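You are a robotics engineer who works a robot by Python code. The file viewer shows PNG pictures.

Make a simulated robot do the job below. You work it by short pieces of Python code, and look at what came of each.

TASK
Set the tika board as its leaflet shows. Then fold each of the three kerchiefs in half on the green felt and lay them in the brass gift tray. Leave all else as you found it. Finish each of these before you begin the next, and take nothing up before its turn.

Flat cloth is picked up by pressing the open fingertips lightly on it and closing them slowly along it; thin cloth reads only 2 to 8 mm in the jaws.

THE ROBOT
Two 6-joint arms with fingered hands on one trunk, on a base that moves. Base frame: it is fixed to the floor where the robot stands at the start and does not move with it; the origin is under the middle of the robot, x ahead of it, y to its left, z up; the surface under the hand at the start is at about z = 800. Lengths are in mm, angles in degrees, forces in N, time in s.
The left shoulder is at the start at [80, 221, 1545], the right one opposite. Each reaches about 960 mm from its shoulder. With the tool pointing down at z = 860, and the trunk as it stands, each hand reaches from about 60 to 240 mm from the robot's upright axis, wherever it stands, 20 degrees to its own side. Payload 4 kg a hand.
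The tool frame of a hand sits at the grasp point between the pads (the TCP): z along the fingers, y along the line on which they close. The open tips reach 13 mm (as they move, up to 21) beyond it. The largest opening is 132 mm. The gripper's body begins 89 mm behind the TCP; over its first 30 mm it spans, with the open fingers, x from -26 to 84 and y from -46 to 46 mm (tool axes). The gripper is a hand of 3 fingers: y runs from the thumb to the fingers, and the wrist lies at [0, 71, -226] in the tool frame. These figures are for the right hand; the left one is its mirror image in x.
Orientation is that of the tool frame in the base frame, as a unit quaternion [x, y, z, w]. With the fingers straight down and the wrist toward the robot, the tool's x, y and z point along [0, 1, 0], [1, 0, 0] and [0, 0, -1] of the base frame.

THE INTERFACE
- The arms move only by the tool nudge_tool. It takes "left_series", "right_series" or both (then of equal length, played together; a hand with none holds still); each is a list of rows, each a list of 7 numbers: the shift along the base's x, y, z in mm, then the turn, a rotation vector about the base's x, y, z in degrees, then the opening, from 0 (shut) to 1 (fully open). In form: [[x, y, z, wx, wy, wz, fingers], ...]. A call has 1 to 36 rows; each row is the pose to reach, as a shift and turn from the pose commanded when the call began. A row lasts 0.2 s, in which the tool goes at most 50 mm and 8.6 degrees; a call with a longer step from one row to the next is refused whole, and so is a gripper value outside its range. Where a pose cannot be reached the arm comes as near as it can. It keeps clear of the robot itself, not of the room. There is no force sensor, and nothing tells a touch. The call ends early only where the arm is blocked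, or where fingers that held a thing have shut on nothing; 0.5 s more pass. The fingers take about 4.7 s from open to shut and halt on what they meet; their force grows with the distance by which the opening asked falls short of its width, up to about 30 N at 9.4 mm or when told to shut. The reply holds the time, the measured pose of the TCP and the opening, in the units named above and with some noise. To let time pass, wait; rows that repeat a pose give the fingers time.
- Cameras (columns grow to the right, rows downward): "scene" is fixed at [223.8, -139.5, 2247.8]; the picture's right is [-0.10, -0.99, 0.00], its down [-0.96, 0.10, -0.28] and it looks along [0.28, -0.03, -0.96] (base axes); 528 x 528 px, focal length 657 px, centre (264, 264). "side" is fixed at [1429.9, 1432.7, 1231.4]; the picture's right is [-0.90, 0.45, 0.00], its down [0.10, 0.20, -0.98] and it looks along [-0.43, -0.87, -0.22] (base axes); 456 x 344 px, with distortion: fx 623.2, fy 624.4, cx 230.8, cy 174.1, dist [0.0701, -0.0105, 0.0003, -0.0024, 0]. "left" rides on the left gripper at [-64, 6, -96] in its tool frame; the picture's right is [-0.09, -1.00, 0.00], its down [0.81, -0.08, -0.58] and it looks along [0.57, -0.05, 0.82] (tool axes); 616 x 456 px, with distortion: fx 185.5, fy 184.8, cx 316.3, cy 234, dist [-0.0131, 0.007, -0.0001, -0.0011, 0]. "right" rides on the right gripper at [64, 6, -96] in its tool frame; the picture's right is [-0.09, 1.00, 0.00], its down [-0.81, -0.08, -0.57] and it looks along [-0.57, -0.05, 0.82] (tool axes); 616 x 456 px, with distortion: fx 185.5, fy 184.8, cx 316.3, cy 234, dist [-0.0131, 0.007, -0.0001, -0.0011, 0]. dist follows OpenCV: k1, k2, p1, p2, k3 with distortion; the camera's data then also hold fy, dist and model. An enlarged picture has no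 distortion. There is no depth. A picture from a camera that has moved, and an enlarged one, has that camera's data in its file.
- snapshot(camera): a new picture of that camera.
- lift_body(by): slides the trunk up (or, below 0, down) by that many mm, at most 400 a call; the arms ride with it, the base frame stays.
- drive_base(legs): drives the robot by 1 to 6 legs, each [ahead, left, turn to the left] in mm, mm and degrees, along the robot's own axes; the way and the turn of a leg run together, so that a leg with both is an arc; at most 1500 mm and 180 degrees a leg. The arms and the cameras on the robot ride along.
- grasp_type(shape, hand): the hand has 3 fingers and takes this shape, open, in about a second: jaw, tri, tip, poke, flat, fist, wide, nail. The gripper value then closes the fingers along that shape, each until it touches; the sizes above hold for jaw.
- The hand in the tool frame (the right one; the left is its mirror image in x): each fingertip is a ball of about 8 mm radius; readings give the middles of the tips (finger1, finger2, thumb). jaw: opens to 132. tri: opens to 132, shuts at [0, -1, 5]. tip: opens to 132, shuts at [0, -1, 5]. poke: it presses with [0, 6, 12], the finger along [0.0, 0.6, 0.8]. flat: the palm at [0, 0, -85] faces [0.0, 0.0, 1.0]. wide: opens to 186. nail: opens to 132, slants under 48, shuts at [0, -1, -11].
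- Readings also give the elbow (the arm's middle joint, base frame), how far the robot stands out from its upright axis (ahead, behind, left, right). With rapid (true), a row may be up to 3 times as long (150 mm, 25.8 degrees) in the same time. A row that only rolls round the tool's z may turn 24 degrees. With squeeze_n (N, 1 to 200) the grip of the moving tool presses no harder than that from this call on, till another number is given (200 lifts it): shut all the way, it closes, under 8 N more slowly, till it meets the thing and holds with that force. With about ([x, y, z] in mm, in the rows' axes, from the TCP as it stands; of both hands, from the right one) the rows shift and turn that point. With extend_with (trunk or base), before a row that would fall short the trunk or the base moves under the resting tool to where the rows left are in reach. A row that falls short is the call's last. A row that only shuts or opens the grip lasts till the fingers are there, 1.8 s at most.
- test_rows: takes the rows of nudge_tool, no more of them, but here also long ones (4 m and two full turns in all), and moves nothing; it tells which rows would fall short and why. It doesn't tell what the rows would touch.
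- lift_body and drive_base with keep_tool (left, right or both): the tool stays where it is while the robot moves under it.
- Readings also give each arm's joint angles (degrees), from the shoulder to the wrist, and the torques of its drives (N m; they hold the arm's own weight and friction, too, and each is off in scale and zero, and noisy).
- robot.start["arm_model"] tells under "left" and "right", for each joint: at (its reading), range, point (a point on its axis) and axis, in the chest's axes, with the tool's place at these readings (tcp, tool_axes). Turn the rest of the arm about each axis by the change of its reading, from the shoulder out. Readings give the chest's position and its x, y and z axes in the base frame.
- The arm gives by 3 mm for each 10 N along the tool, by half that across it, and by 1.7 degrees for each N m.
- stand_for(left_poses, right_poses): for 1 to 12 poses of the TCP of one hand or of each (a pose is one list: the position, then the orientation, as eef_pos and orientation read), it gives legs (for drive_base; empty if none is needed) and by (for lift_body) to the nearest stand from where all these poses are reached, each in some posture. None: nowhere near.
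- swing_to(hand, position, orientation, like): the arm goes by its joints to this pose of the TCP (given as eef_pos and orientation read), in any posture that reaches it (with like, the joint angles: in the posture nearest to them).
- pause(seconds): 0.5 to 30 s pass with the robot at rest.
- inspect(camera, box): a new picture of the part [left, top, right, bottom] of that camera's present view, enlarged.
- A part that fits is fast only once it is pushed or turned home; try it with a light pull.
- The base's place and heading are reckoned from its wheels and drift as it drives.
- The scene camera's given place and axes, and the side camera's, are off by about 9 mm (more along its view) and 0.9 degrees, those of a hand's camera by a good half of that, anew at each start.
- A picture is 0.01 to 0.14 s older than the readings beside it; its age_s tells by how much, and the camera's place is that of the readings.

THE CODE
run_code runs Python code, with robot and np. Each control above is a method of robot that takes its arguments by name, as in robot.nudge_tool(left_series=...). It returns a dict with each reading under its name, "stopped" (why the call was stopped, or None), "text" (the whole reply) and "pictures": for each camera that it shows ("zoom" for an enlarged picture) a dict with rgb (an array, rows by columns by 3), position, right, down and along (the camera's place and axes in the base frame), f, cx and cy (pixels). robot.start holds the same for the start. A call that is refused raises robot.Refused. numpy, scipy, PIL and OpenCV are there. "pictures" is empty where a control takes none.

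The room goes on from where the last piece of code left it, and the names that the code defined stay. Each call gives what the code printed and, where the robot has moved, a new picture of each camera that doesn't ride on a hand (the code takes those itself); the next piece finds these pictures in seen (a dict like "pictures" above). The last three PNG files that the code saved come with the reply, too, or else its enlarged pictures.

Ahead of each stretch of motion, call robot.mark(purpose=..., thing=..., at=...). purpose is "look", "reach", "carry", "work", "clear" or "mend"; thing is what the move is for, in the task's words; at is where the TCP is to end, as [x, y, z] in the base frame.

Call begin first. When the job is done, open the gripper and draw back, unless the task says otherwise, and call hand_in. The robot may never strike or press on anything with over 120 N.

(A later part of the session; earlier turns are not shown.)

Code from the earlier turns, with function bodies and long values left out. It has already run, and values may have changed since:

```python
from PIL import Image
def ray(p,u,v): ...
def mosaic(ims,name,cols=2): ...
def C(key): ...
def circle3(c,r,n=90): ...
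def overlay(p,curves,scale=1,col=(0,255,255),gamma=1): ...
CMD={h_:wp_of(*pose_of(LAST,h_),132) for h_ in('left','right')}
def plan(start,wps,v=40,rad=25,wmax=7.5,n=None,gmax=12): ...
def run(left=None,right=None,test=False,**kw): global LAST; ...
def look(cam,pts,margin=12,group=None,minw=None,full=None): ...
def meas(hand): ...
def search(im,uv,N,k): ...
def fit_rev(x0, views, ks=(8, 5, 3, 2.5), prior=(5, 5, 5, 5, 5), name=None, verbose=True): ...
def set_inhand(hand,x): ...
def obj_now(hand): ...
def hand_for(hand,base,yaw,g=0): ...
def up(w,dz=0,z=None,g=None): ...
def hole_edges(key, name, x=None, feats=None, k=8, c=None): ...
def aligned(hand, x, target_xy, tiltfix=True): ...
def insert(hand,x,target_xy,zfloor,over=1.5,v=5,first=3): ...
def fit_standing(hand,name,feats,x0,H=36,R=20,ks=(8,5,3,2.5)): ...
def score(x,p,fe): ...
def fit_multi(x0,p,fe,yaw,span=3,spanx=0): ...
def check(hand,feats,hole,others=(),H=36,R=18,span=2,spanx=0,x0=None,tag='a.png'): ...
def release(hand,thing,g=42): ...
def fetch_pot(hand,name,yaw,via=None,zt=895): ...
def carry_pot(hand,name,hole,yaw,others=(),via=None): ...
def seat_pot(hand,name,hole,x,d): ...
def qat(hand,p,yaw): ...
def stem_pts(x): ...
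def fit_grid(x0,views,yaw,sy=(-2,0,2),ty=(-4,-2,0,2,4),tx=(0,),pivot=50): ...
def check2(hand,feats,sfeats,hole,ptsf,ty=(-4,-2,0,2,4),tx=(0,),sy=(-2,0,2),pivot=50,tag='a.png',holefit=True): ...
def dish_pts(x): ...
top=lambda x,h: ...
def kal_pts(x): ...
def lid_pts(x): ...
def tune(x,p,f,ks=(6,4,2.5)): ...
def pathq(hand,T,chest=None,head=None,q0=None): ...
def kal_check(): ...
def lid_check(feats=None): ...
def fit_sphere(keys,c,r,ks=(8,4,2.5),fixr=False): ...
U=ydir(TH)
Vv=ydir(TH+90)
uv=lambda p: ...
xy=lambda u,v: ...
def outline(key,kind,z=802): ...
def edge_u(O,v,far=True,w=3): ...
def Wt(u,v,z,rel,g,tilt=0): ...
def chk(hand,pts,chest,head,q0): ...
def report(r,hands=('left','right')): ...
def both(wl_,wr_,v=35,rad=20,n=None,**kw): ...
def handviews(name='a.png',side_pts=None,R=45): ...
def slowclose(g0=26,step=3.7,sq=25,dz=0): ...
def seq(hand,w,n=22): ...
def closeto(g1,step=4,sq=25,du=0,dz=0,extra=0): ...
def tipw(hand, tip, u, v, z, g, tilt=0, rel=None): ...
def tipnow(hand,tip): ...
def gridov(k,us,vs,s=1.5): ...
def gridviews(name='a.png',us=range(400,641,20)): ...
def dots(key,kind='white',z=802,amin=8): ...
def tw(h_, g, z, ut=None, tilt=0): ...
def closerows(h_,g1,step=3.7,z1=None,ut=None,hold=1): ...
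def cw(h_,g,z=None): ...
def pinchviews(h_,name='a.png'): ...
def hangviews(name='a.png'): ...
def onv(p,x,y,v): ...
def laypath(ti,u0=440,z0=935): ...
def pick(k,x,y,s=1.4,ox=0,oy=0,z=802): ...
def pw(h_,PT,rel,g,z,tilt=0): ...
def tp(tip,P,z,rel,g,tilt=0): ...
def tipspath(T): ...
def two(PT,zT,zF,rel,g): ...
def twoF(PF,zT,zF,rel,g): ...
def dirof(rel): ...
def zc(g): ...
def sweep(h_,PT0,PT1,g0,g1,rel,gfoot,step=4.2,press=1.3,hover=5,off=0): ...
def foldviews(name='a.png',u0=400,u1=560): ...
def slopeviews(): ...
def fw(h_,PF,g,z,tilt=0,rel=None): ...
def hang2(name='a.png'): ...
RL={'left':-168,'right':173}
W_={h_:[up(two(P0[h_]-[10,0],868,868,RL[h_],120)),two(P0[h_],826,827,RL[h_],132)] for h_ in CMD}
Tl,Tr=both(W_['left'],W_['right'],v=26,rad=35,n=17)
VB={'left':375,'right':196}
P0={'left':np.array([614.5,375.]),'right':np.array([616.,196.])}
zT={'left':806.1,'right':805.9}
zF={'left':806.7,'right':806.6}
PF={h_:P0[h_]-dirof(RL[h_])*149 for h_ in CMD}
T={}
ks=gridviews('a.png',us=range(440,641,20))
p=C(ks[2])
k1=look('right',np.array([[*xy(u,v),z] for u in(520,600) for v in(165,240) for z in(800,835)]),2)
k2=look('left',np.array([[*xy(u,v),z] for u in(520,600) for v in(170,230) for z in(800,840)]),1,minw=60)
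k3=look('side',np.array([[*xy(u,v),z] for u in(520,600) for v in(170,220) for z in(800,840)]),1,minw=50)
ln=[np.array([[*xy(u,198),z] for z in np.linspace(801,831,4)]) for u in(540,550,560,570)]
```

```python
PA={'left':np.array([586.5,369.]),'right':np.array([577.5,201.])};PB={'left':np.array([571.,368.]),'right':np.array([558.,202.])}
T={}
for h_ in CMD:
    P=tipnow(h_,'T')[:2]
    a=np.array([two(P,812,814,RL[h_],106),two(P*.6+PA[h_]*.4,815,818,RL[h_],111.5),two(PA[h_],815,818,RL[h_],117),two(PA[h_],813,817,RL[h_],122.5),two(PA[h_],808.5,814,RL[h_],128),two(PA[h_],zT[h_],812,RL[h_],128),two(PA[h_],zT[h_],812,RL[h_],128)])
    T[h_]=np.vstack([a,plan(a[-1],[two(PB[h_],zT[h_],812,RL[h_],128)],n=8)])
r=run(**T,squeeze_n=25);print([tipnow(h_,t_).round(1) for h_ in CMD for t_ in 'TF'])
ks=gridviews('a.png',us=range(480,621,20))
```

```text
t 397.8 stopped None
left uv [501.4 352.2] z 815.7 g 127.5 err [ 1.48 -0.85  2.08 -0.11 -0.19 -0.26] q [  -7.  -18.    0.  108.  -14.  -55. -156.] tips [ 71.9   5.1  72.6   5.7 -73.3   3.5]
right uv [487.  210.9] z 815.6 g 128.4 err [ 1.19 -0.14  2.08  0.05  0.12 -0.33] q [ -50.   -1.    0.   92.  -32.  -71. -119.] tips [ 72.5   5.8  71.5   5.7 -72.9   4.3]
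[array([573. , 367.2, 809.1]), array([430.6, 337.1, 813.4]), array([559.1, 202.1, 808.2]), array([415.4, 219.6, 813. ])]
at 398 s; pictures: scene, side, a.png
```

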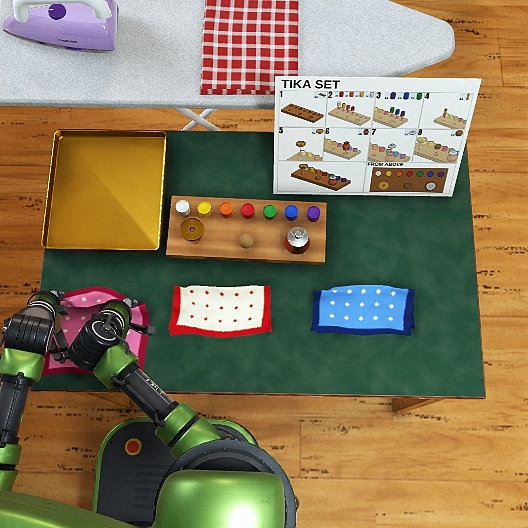

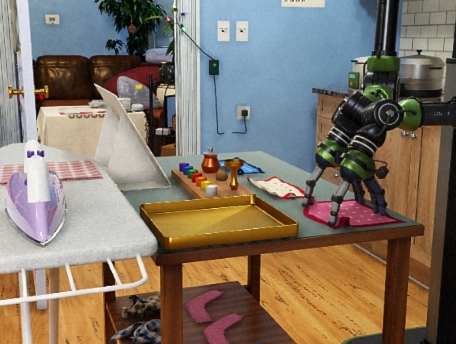

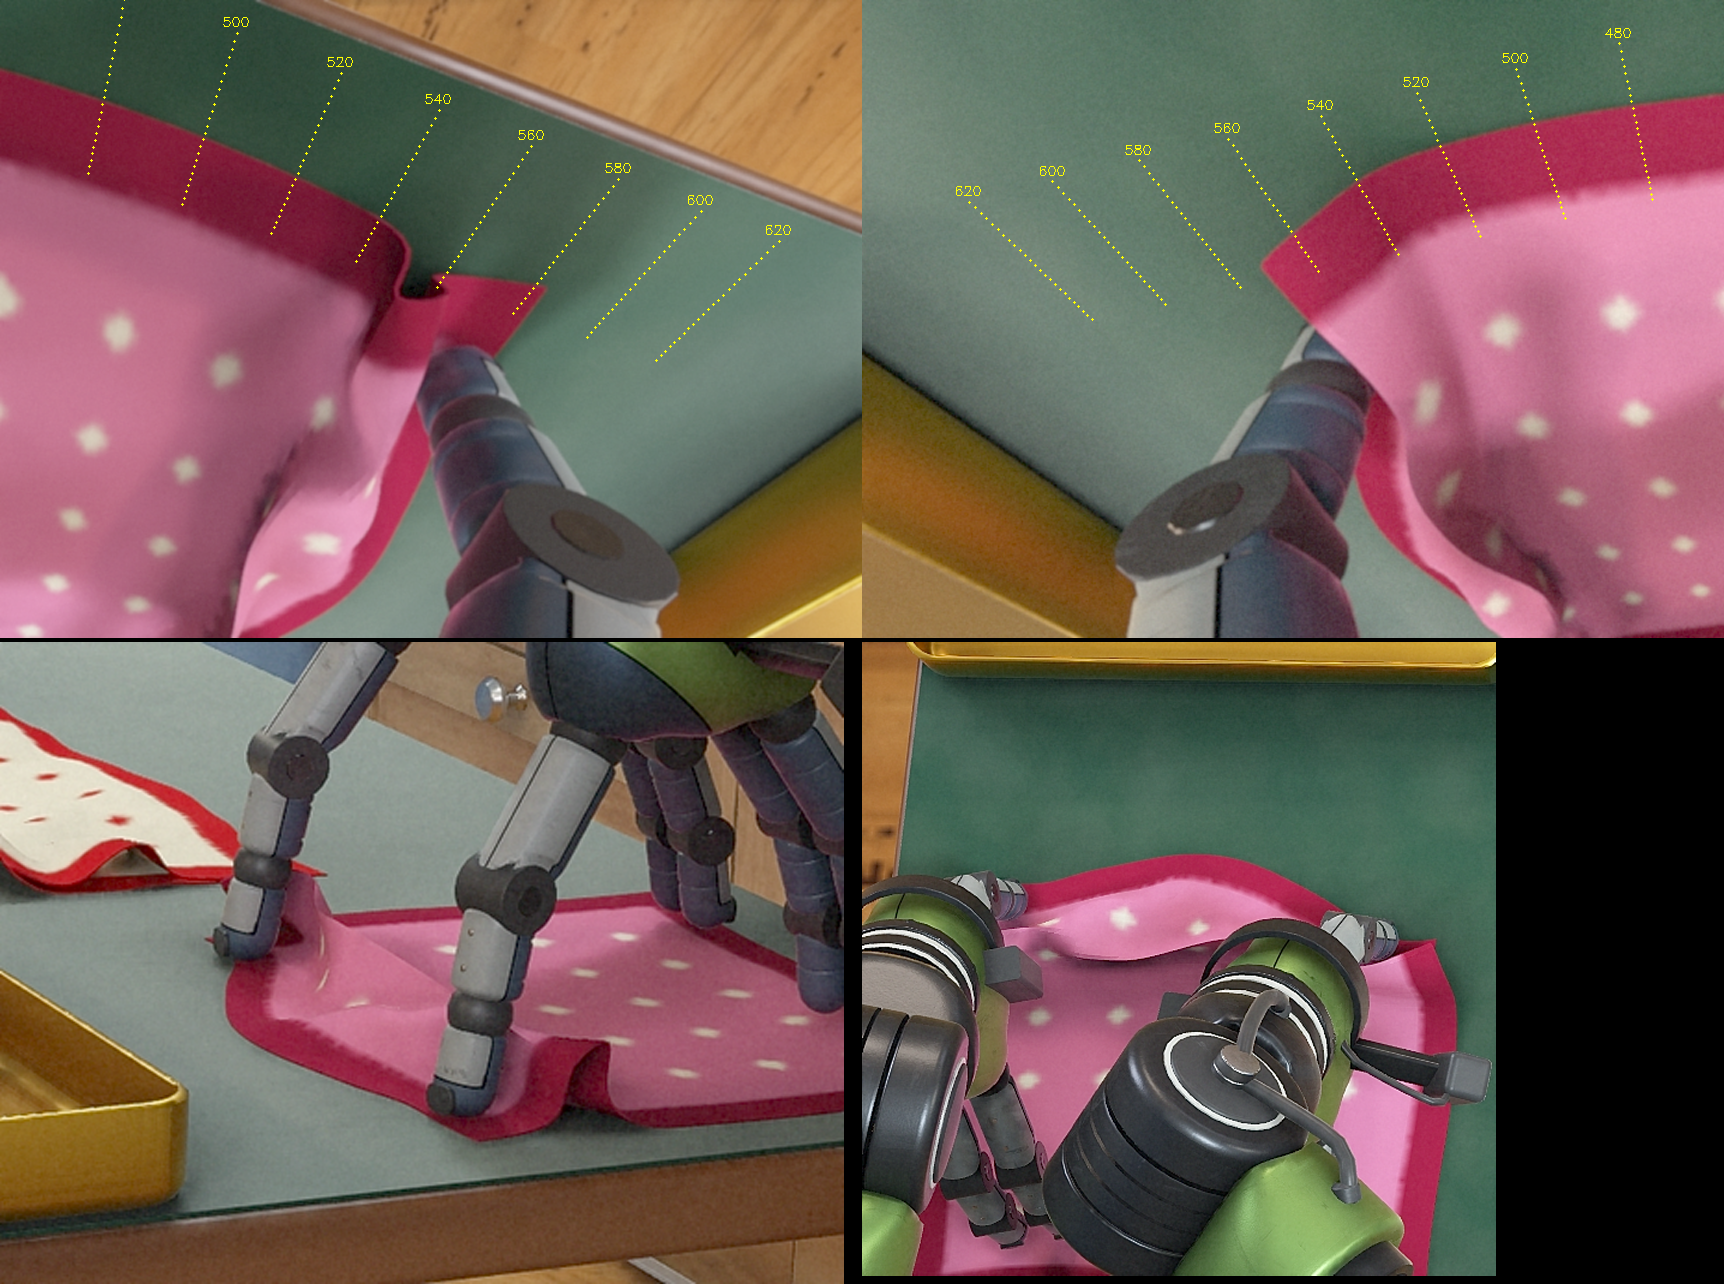

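```python
def closeto2(h_,PT0,PT1,g0,g1,gfoot,step=4.6,hover=5):
    n=int(round((g0-g1)/step));rows=[]
    for i in range(1,n+1):
        g=g0+(g1-g0)*i/n;P=np.array(PT0)+(np.array(PT1)-PT0)*min(1,1.3*i/n)
        rows.append(two(P,zc(g)-np.interp(g,[30,90],[.3,1.8]),zc(g)+np.interp(g,[gfoot,gfoot+20],[1,hover]),RL[h_],g))
    return np.array(rows)
PFl=PB['left']-dirof(RL['left'])*145
a=np.array([twoF(PFl,zT['left'],zF['left'],RL['left'],g) for g in(128,124,120,116,112.5)]);Pm=PFl+dirof(RL['left'])*129.5
A=np.vstack([a,closeto2('left',Pm,Pm+[2,0],112.5,16,22,step=4.9)]);B=closeto2('right',PB['right'],PB['right']+[-2,0],128,16,22,step=4.5)
print(len(A),len(B),Pm)
robot.mark(purpose='reach',thing='pink kerchief',at=[float(x) for x in A[-1][:3]])
r=run(left=A,right=B,squeeze_n=25);print([tipnow(h_,t_).round(1) for h_ in CMD for t_ in 'TF'])
def pv2(name='a.png'):
    ims=[]
    for h_ in('left','right'):
        m=meas(h_);ims.append(overlay(C(look(h_,circle3(m[:3]-[0,0,8],35),2)),[],1.37,gamma=.7))
    m=meas('left');ims.append(overlay(C(look('side',np.array([m[:3]+d for d in([45,0,25],[-45,0,-14])]),1,minw=50)),[],1.85,gamma=.6))
    m=meas('right');ims.append(overlay(C(look('left',np.array([m[:3]+d for d in([45,0,25],[-45,0,-14],[0,-30,-14])]),1,minw=60)),[],1.37,gamma=.7)[::-1])
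    mosaic(ims,name)
pv2()
```

```text
25 25 [555.84 364.78]
t 403.4 stopped None
left uv [541.6 360.9] z 815.1 g 12.1 err [ 0.03 -0.46  0.   -0.19 -0.39  0.14] q [  -4.  -12.    0.  103.  -11.  -57. -160.] tips [ 11.4   3.3  12.1   4.  -12.6   2.8]
right uv [539.4 204.3] z 815.9 g 14.3 err [0.04 0.3  0.8  0.12 0.22 0.23] q [ -43.    5.    0.   86.  -28.  -68. -125.] tips [ 8.1  2.1  8.5  2.1 -5.9 -0.8]
[array([553.7, 363.7, 811.4]), array([529.9, 358.4, 812.3]), array([545.3, 203.5, 816.3]), array([531.1, 205.1, 814.4])]
at 404 s; pictures: scene, side, a.png
```

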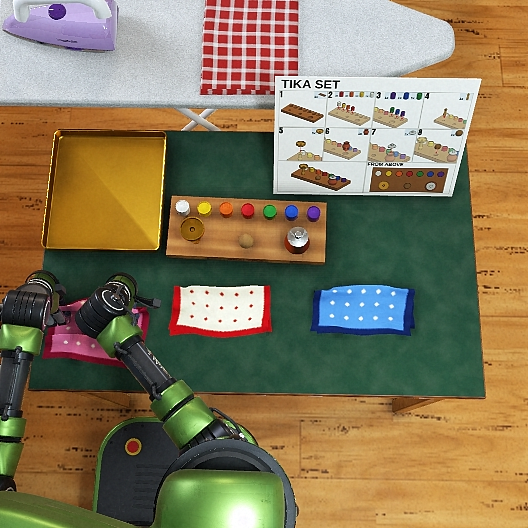

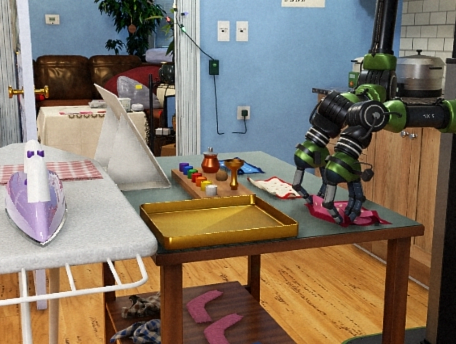

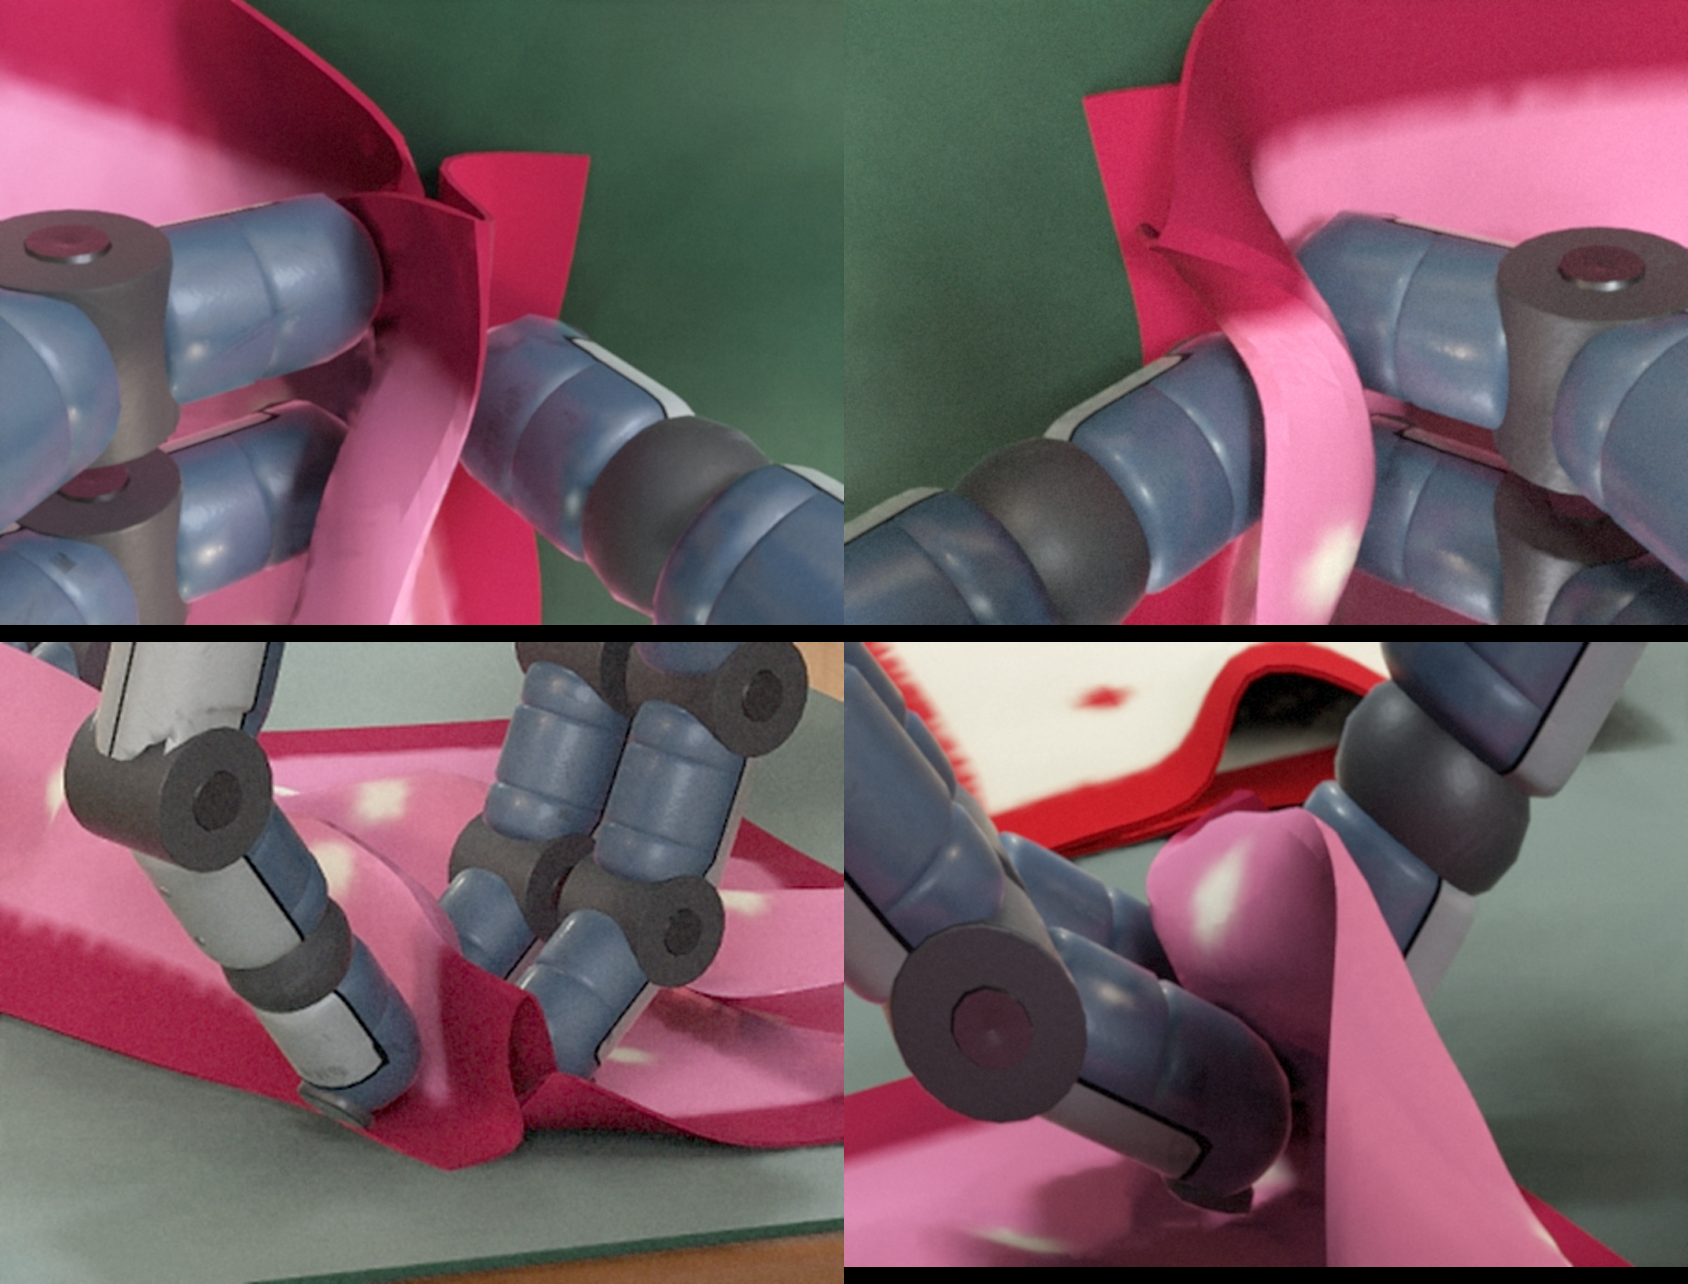

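```python
pv2('a.png');gridviews('b.png',range(380,641,20))
```

```text
at 404 s; pictures: a.png, b.png
```

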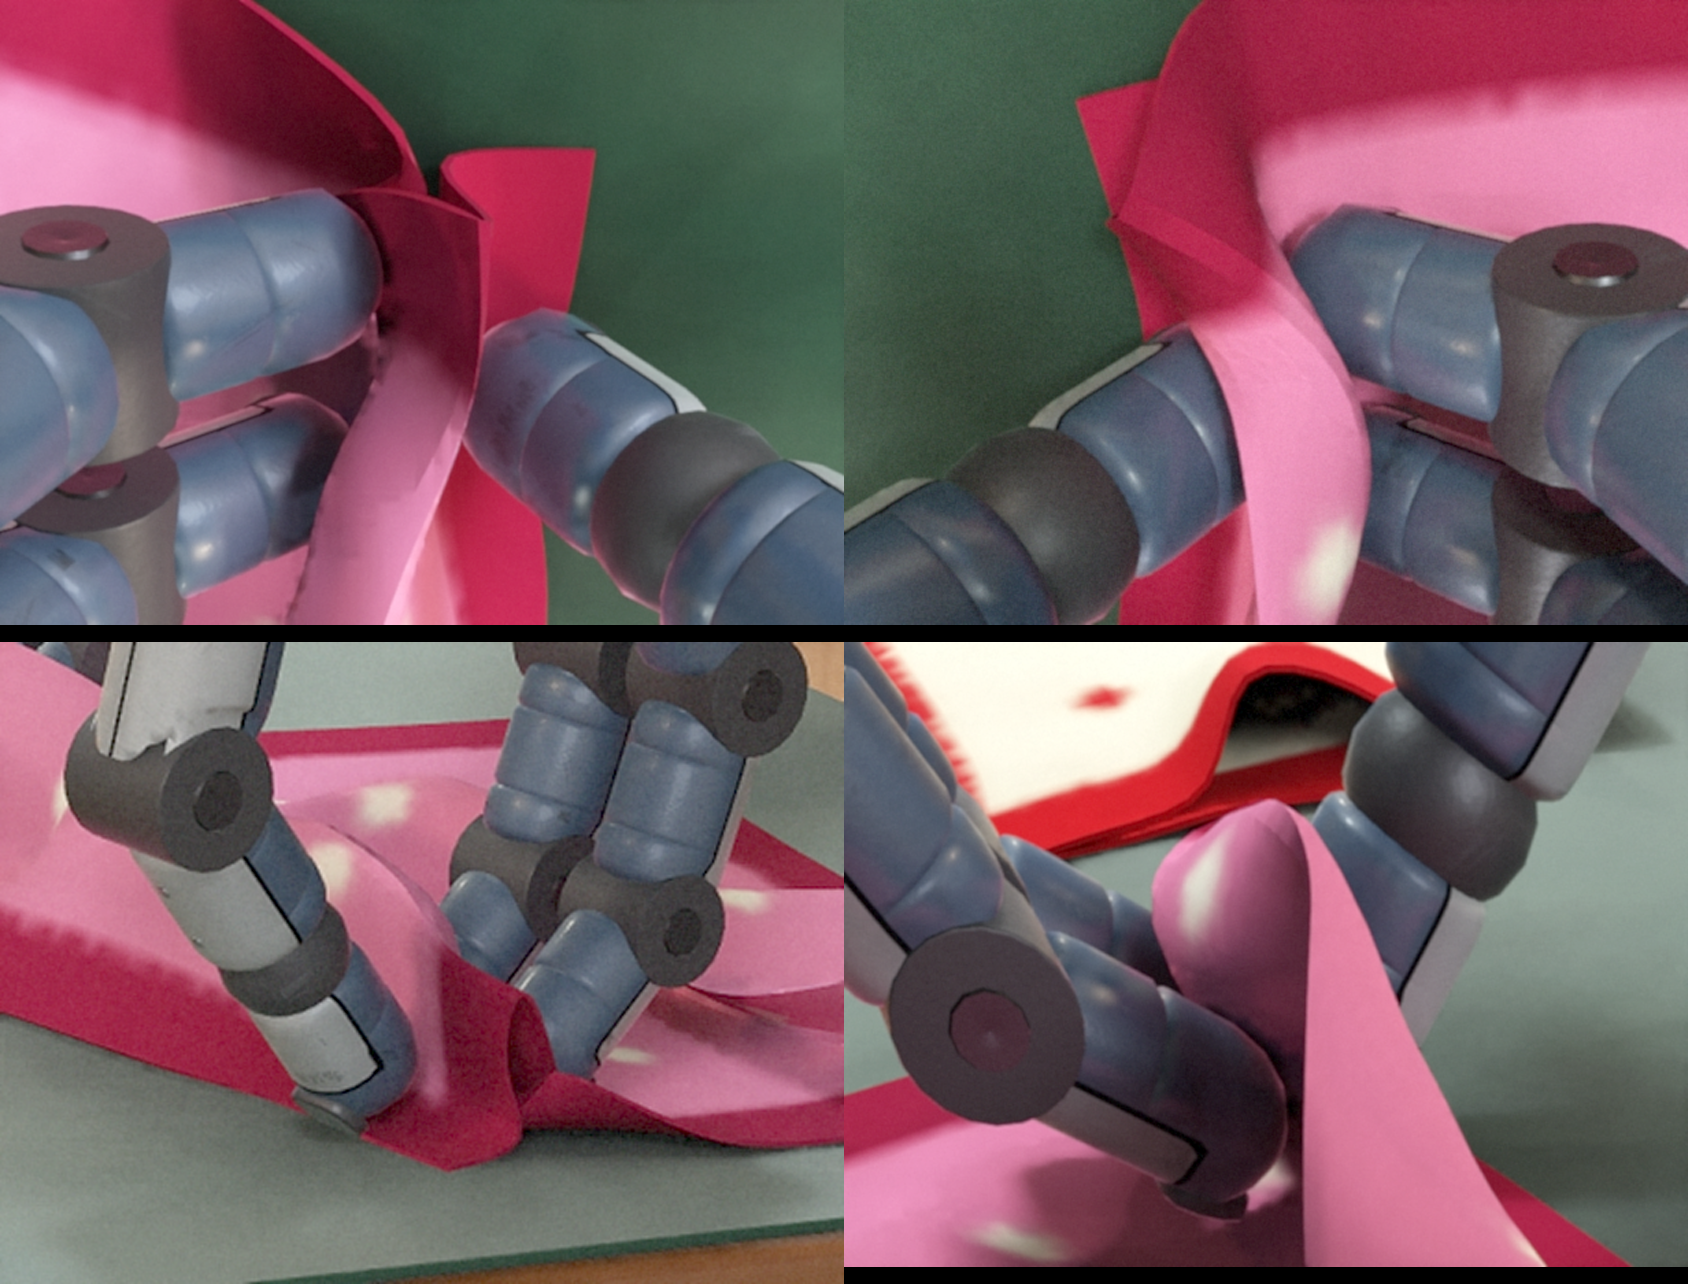

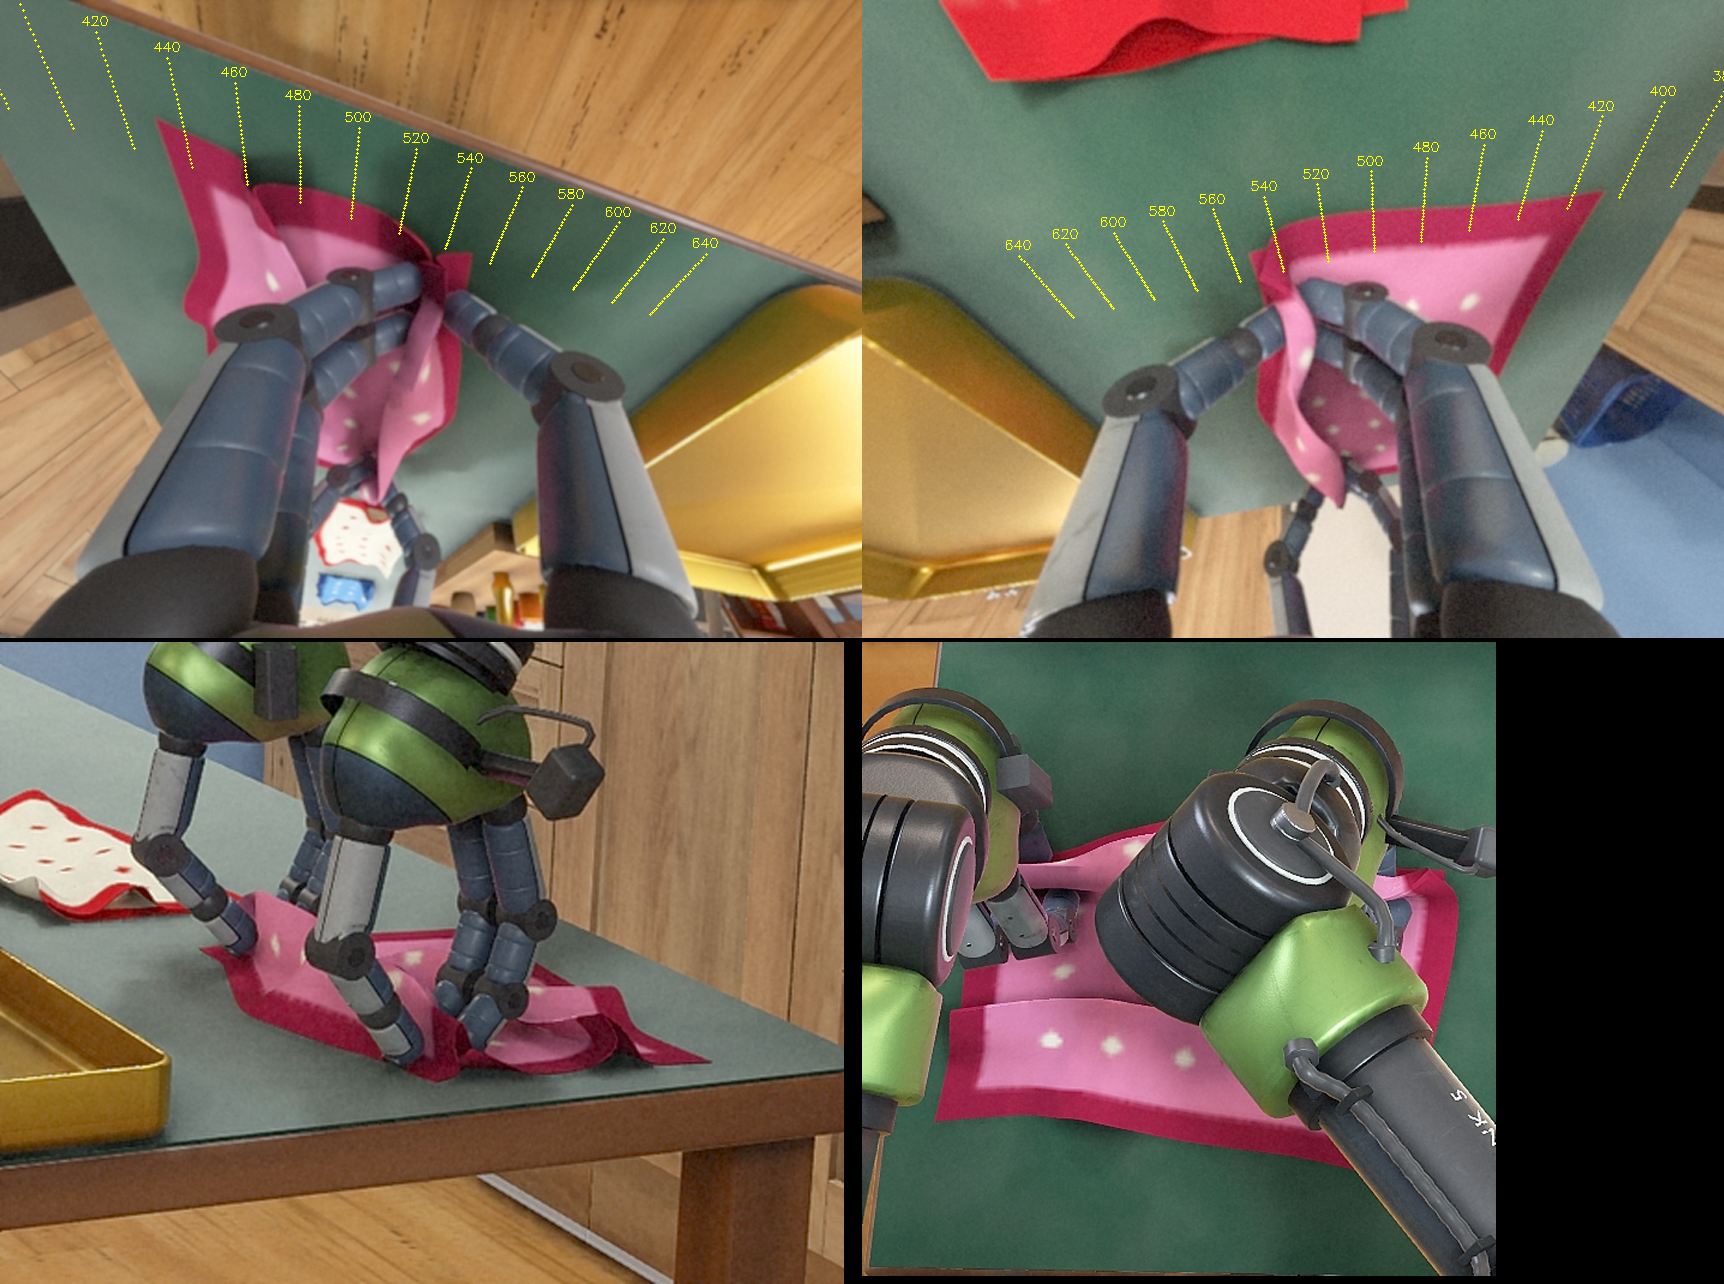

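```python
T={}
for h_ in CMD:
    rows=[]
    for i,g in enumerate([12,8,4,0,0]):
        w=CMD[h_].copy();w[6]=g;w[4:6]*=max(0,1-(i+1)/4);rows.append(w)
    T[h_]=np.array(rows)
r=run(left=T['left'],right=T['right'],squeeze_n=10);pv2('a.png')
```

```text
t 405.5 stopped None
left uv [541.5 361. ] z 815.1 g 4.8 err [-0.07 -0.26  0.   -0.19 -0.51  0.46] q [  -5.  -14.    0.  104.  -13.  -53. -158.] tips [ 9.   3.8  6.7  3.7 -5.   0.6]
right uv [538.9 204.2] z 816.7 g 0.0 err [-0.56  0.2   1.6   0.05  0.2   0.3 ] q [ -44.    3.    0.   87.  -33.  -67. -122.] tips [ 6.2  7.3  6.9  7.4 -9.2  5.6]
at 406 s; pictures: scene, side, a.png
```

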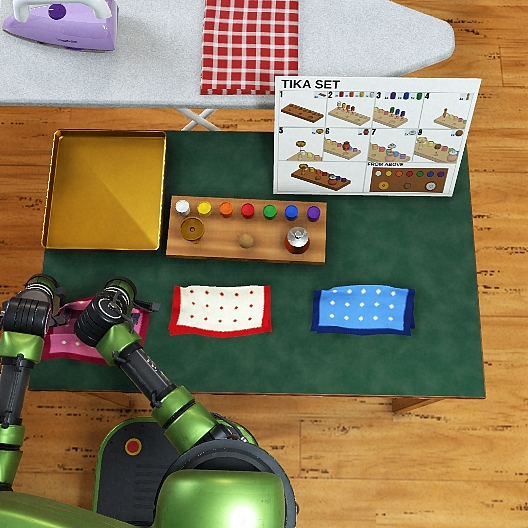

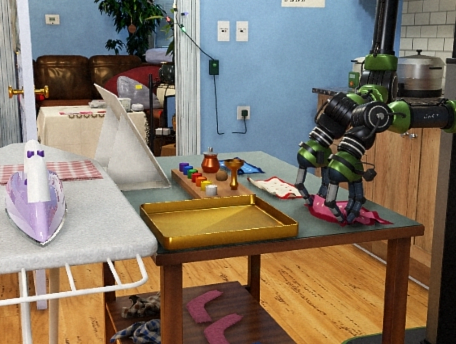

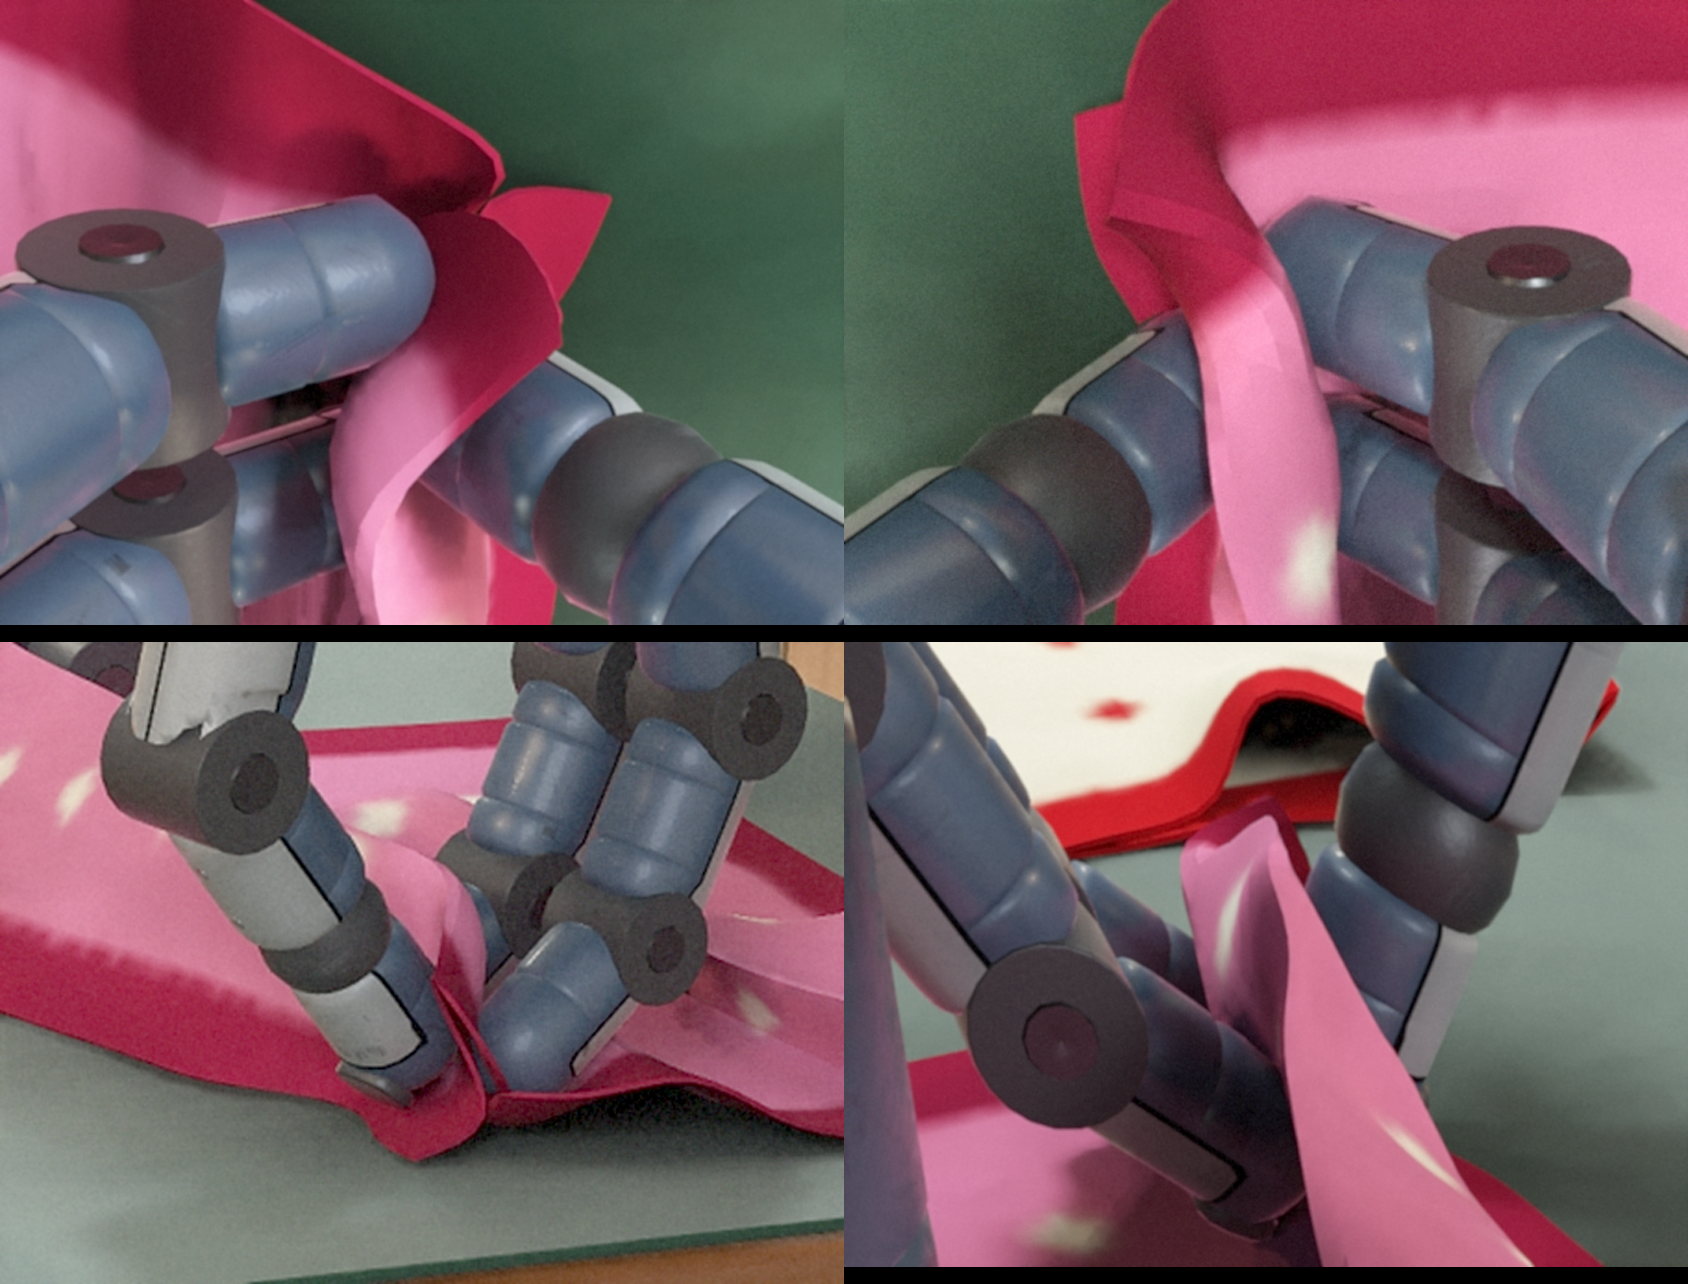

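```python
VP={'left':362,'right':202}
Tl,Tr=both(*[[Wt(540,VP[h_],880,RL[h_],0),Wt(625,VP[h_],978,RL[h_],0)] for h_ in('left','right')],v=20,rad=40)
print(len(Tl),pathq('left',Tl),pathq('right',Tr))
robot.mark(purpose='work',thing='pink kerchief',at=[*xy(625,282),978])
r=run(left=Tl,right=Tr,squeeze_n=10)
def hang3(name='a.png',L=185):
    a,b=meas('left')[:3],meas('right')[:3]
    pts=np.array([p+[*(U*du+Vv*dv),dz] for p,dv in((a,45),(b,-45)) for du in(-50,50) for dz in(25,-L)])
    ks=[look('side',pts,3),look('scene',pts,3),look('left',pts[:4],4),look('right',pts[4:],4)]
    mosaic([overlay(C(ks[0]),[],1.85,gamma=.6),overlay(C(ks[1]),[],1.2,gamma=.6),overlay(C(ks[2]),[],1.37,gamma=.7),overlay(C(ks[3]),[],1.37,gamma=.7)],name);return ks
ks=hang3()
```

```text
13 {'err': np.float64(0.0), 'margin': array([102.,  52.,  31., 150.,  36.,   7.])} {'err': np.float64(0.0), 'margin': array([ 63.,  69.,  48., 131.,  32.,  31.])}
t 408.9 stopped None
left uv [624.7 361.6] z 977.4 g 4.6 err [-0.37 -0.41 -0.6  -0.19 -0.43  0.55] q [  -4.    2.    0.  116.  -10.  -80. -166.] tips [ 9.   3.8  6.7  3.7 -5.   0.6]
right uv [624.4 202.1] z 978.4 g 0.0 err [-0.6   0.2   0.4   0.05  0.2   0.3 ] q [ -37.   16.    0.   99.  -26.  -84. -141.] tips [ 6.2  7.3  5.9  6.8 -8.4  5.2]
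at 409 s; pictures: scene, side, a.png
```

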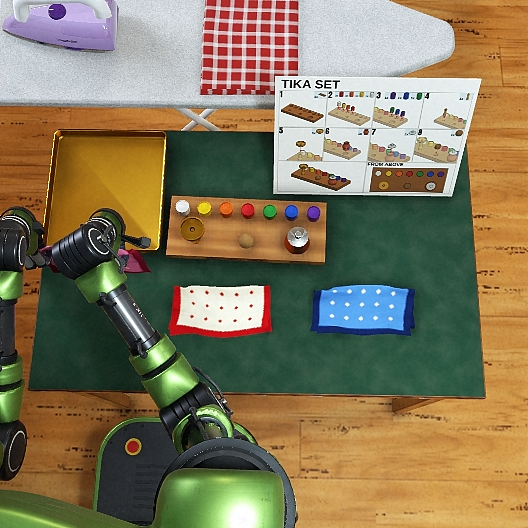

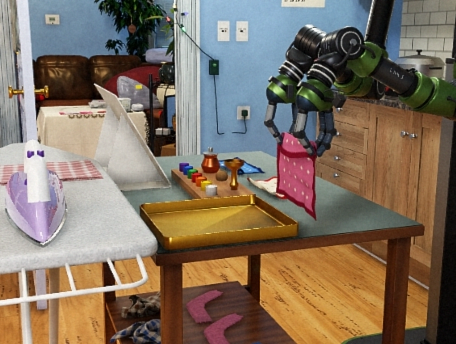

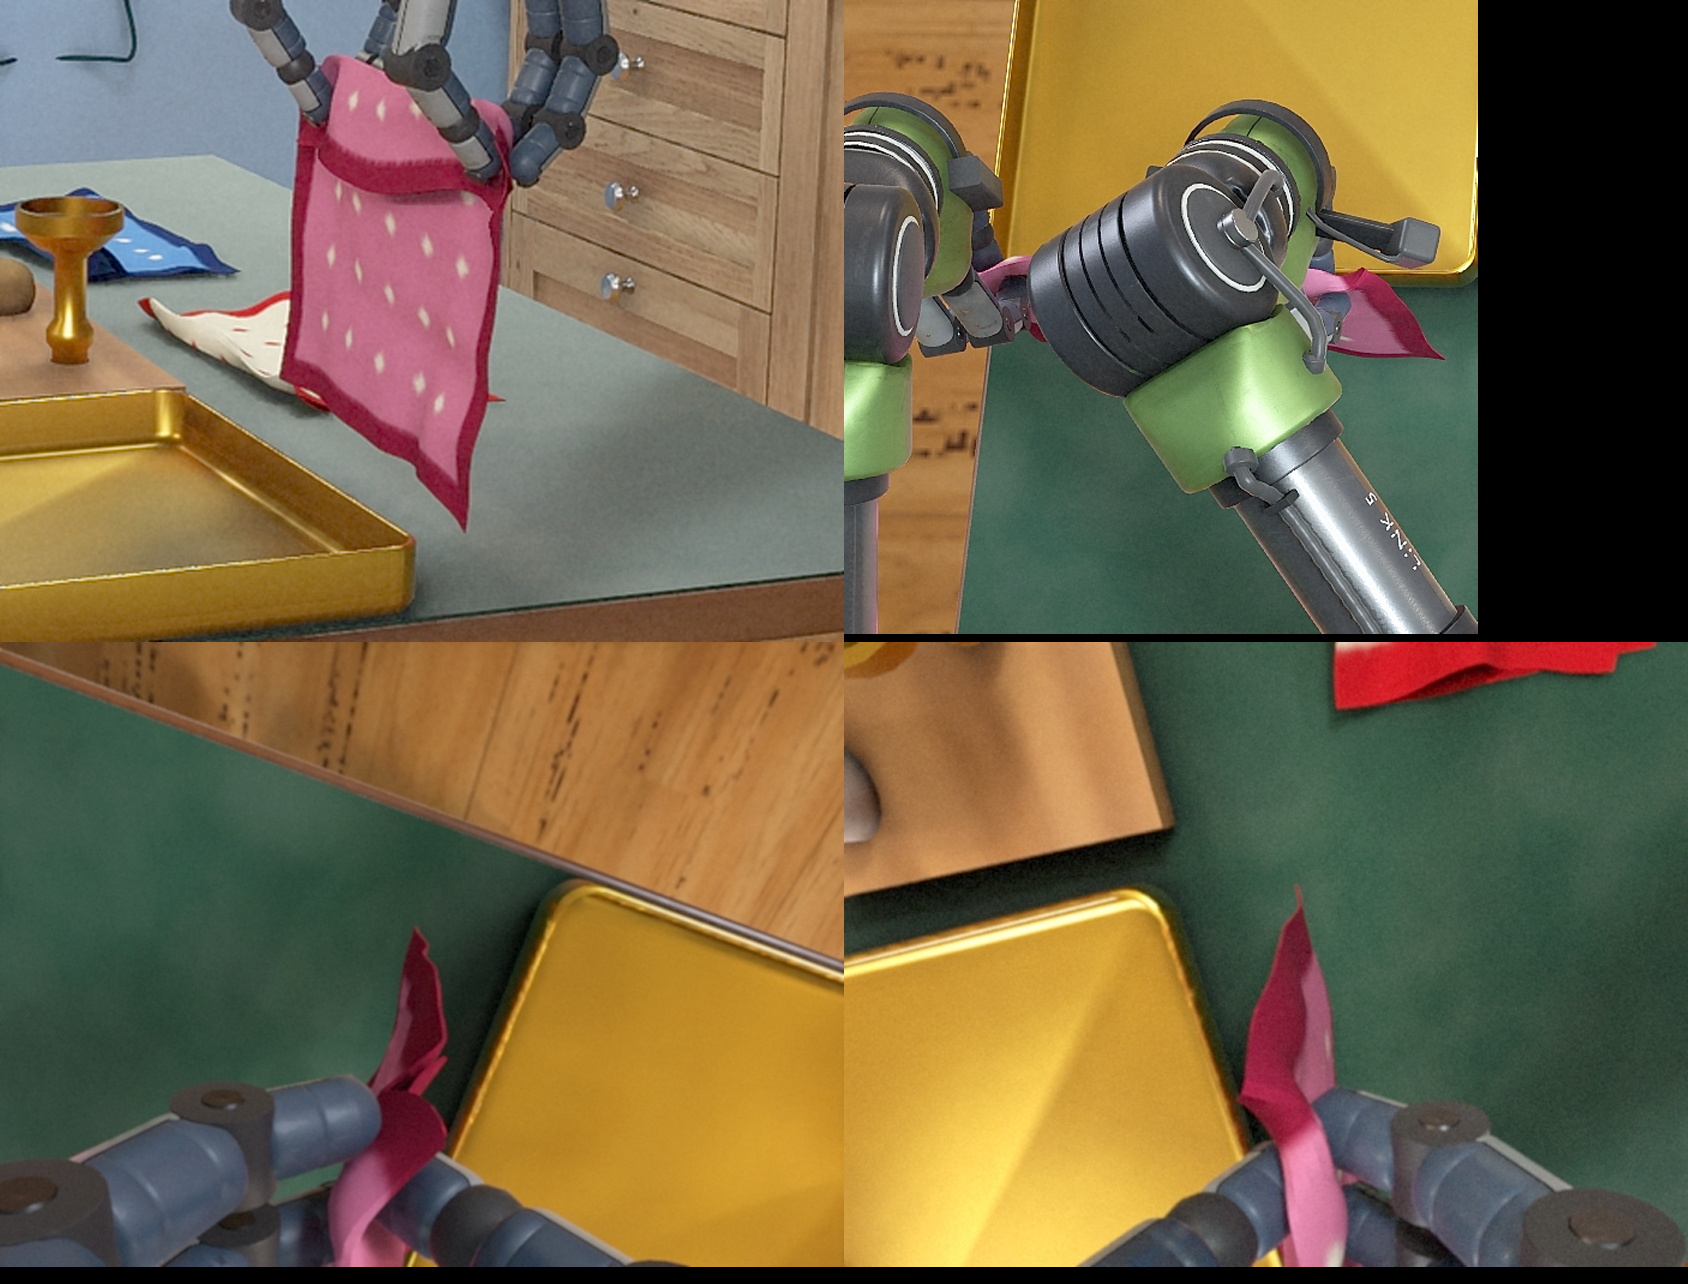

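```python
def tri2(*obs):
    A=np.zeros((3,3));b=np.zeros(3);R_=[]
    for k,x,y,s in obs:
        o,d=ray(C(k),(x+.5)/s-.5,(y+.5)/s-.5);d=d/np.linalg.norm(d);M=np.eye(3)-np.outer(d,d);A+=M;b+=M@o;R_.append((o,M))
    X=np.linalg.solve(A,b);return np.r_[uv(X),X[2]].round(1),[round(float(np.linalg.norm(M@(X-o))),1) for o,M in R_]
print(tri2((ks[0],465,532,1.85),(ks[2],416,928-642,1.37)))
print(tri2((ks[0],281,378,1.85),(ks[3],1298-844,884-642,1.37),(ks[1],1445-844,358,1.2)))
print('flap L',tri2((ks[0],490,210,1.85),(ks[2],446,1057-642,1.37)))
print('flap R',onv(C(ks[0]),300/1.85,142/1.85,170), 'crestR',onv(C(ks[0]),330/1.85,57/1.85,200),'crestL',onv(C(ks[0]),490/1.85,100/1.85,345))
k=look('side',np.array([[*xy(u,v),z] for u in(590,660) for v in(165,400) for z in(930,1010)]),1)
Image.fromarray(overlay(C(k),[],2.6,gamma=.6)).save('a.png')
```

```text
(array([636.1, 382.4, 821.2]), [6.7, 6.7])
(array([628.3, 159.9, 834.7]), [3.0, 4.2, 1.3])
flap L (array([634.9, 382. , 958.6]), [2.0, 2.0])
flap R [628.7 170.  950.8] crestR [627.9 200.  995.3] crestL [619.7 345.  998. ]
at 411 s; pictures: a.png
```

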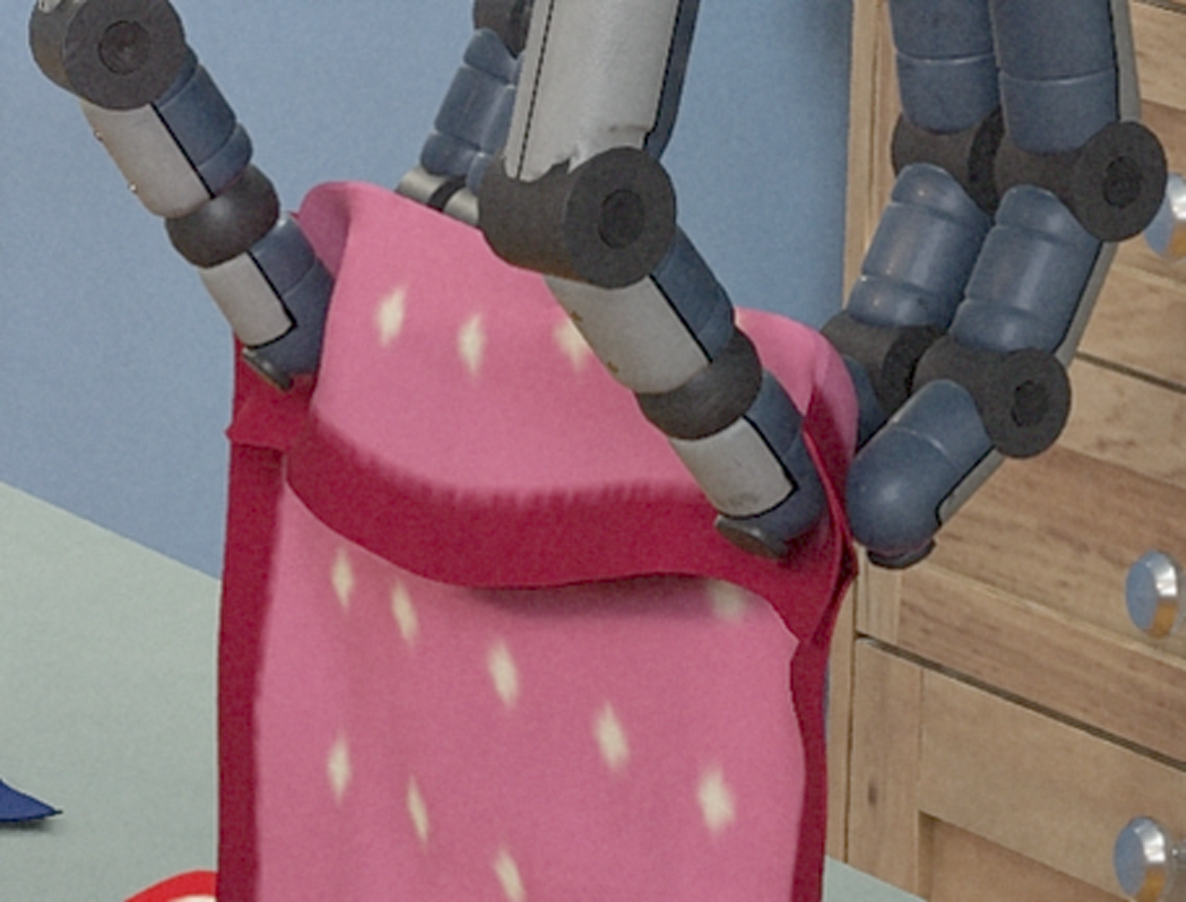

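```python
ks=hang3('b.png')
Tl,Tr=both([Wt(602,362,963,RL['left'],0),Wt(555,362,948,RL['left'],0),Wt(474,362,872,RL['left'],0)],
           [Wt(602,202,951,RL['right'],0),Wt(555,202,936,RL['right'],0),Wt(478,202,862,RL['right'],0)],v=13,rad=30)
print(len(Tl),pathq('left',Tl),pathq('right',Tr))
robot.mark(purpose='work',thing='pink kerchief',at=[*xy(476,282),867])
r=run(left=Tl,right=Tr,squeeze_n=10)
kl,kr,k,k2=gridviews('a.png',range(460,641,20))
```

```text
18 {'err': np.float64(0.0), 'margin': array([100.,  42.,  24., 150.,  36.,   7.])} {'err': np.float64(0.0), 'margin': array([ 56.,  62.,  43., 130.,  32.,  31.])}
t 414.9 stopped None
left uv [473.9 361.9] z 872.3 g 4.6 err [-0.1  -0.13  0.3  -0.19 -0.51  0.46] q [  -6.  -24.    0.  122.  -13.  -60. -158.] tips [ 9.   3.8  6.7  3.7 -5.   0.6]
right uv [477.6 202.5] z 863.3 g 0.0 err [-0.3   0.55  1.3   0.05  0.2   0.3 ] q [ -51.   -4.    0.  103.  -33.  -77. -122.] tips [ 6.2  7.3  5.9  6.8 -8.4  5.2]
at 415 s; pictures: scene, side, b.png, a.png
```

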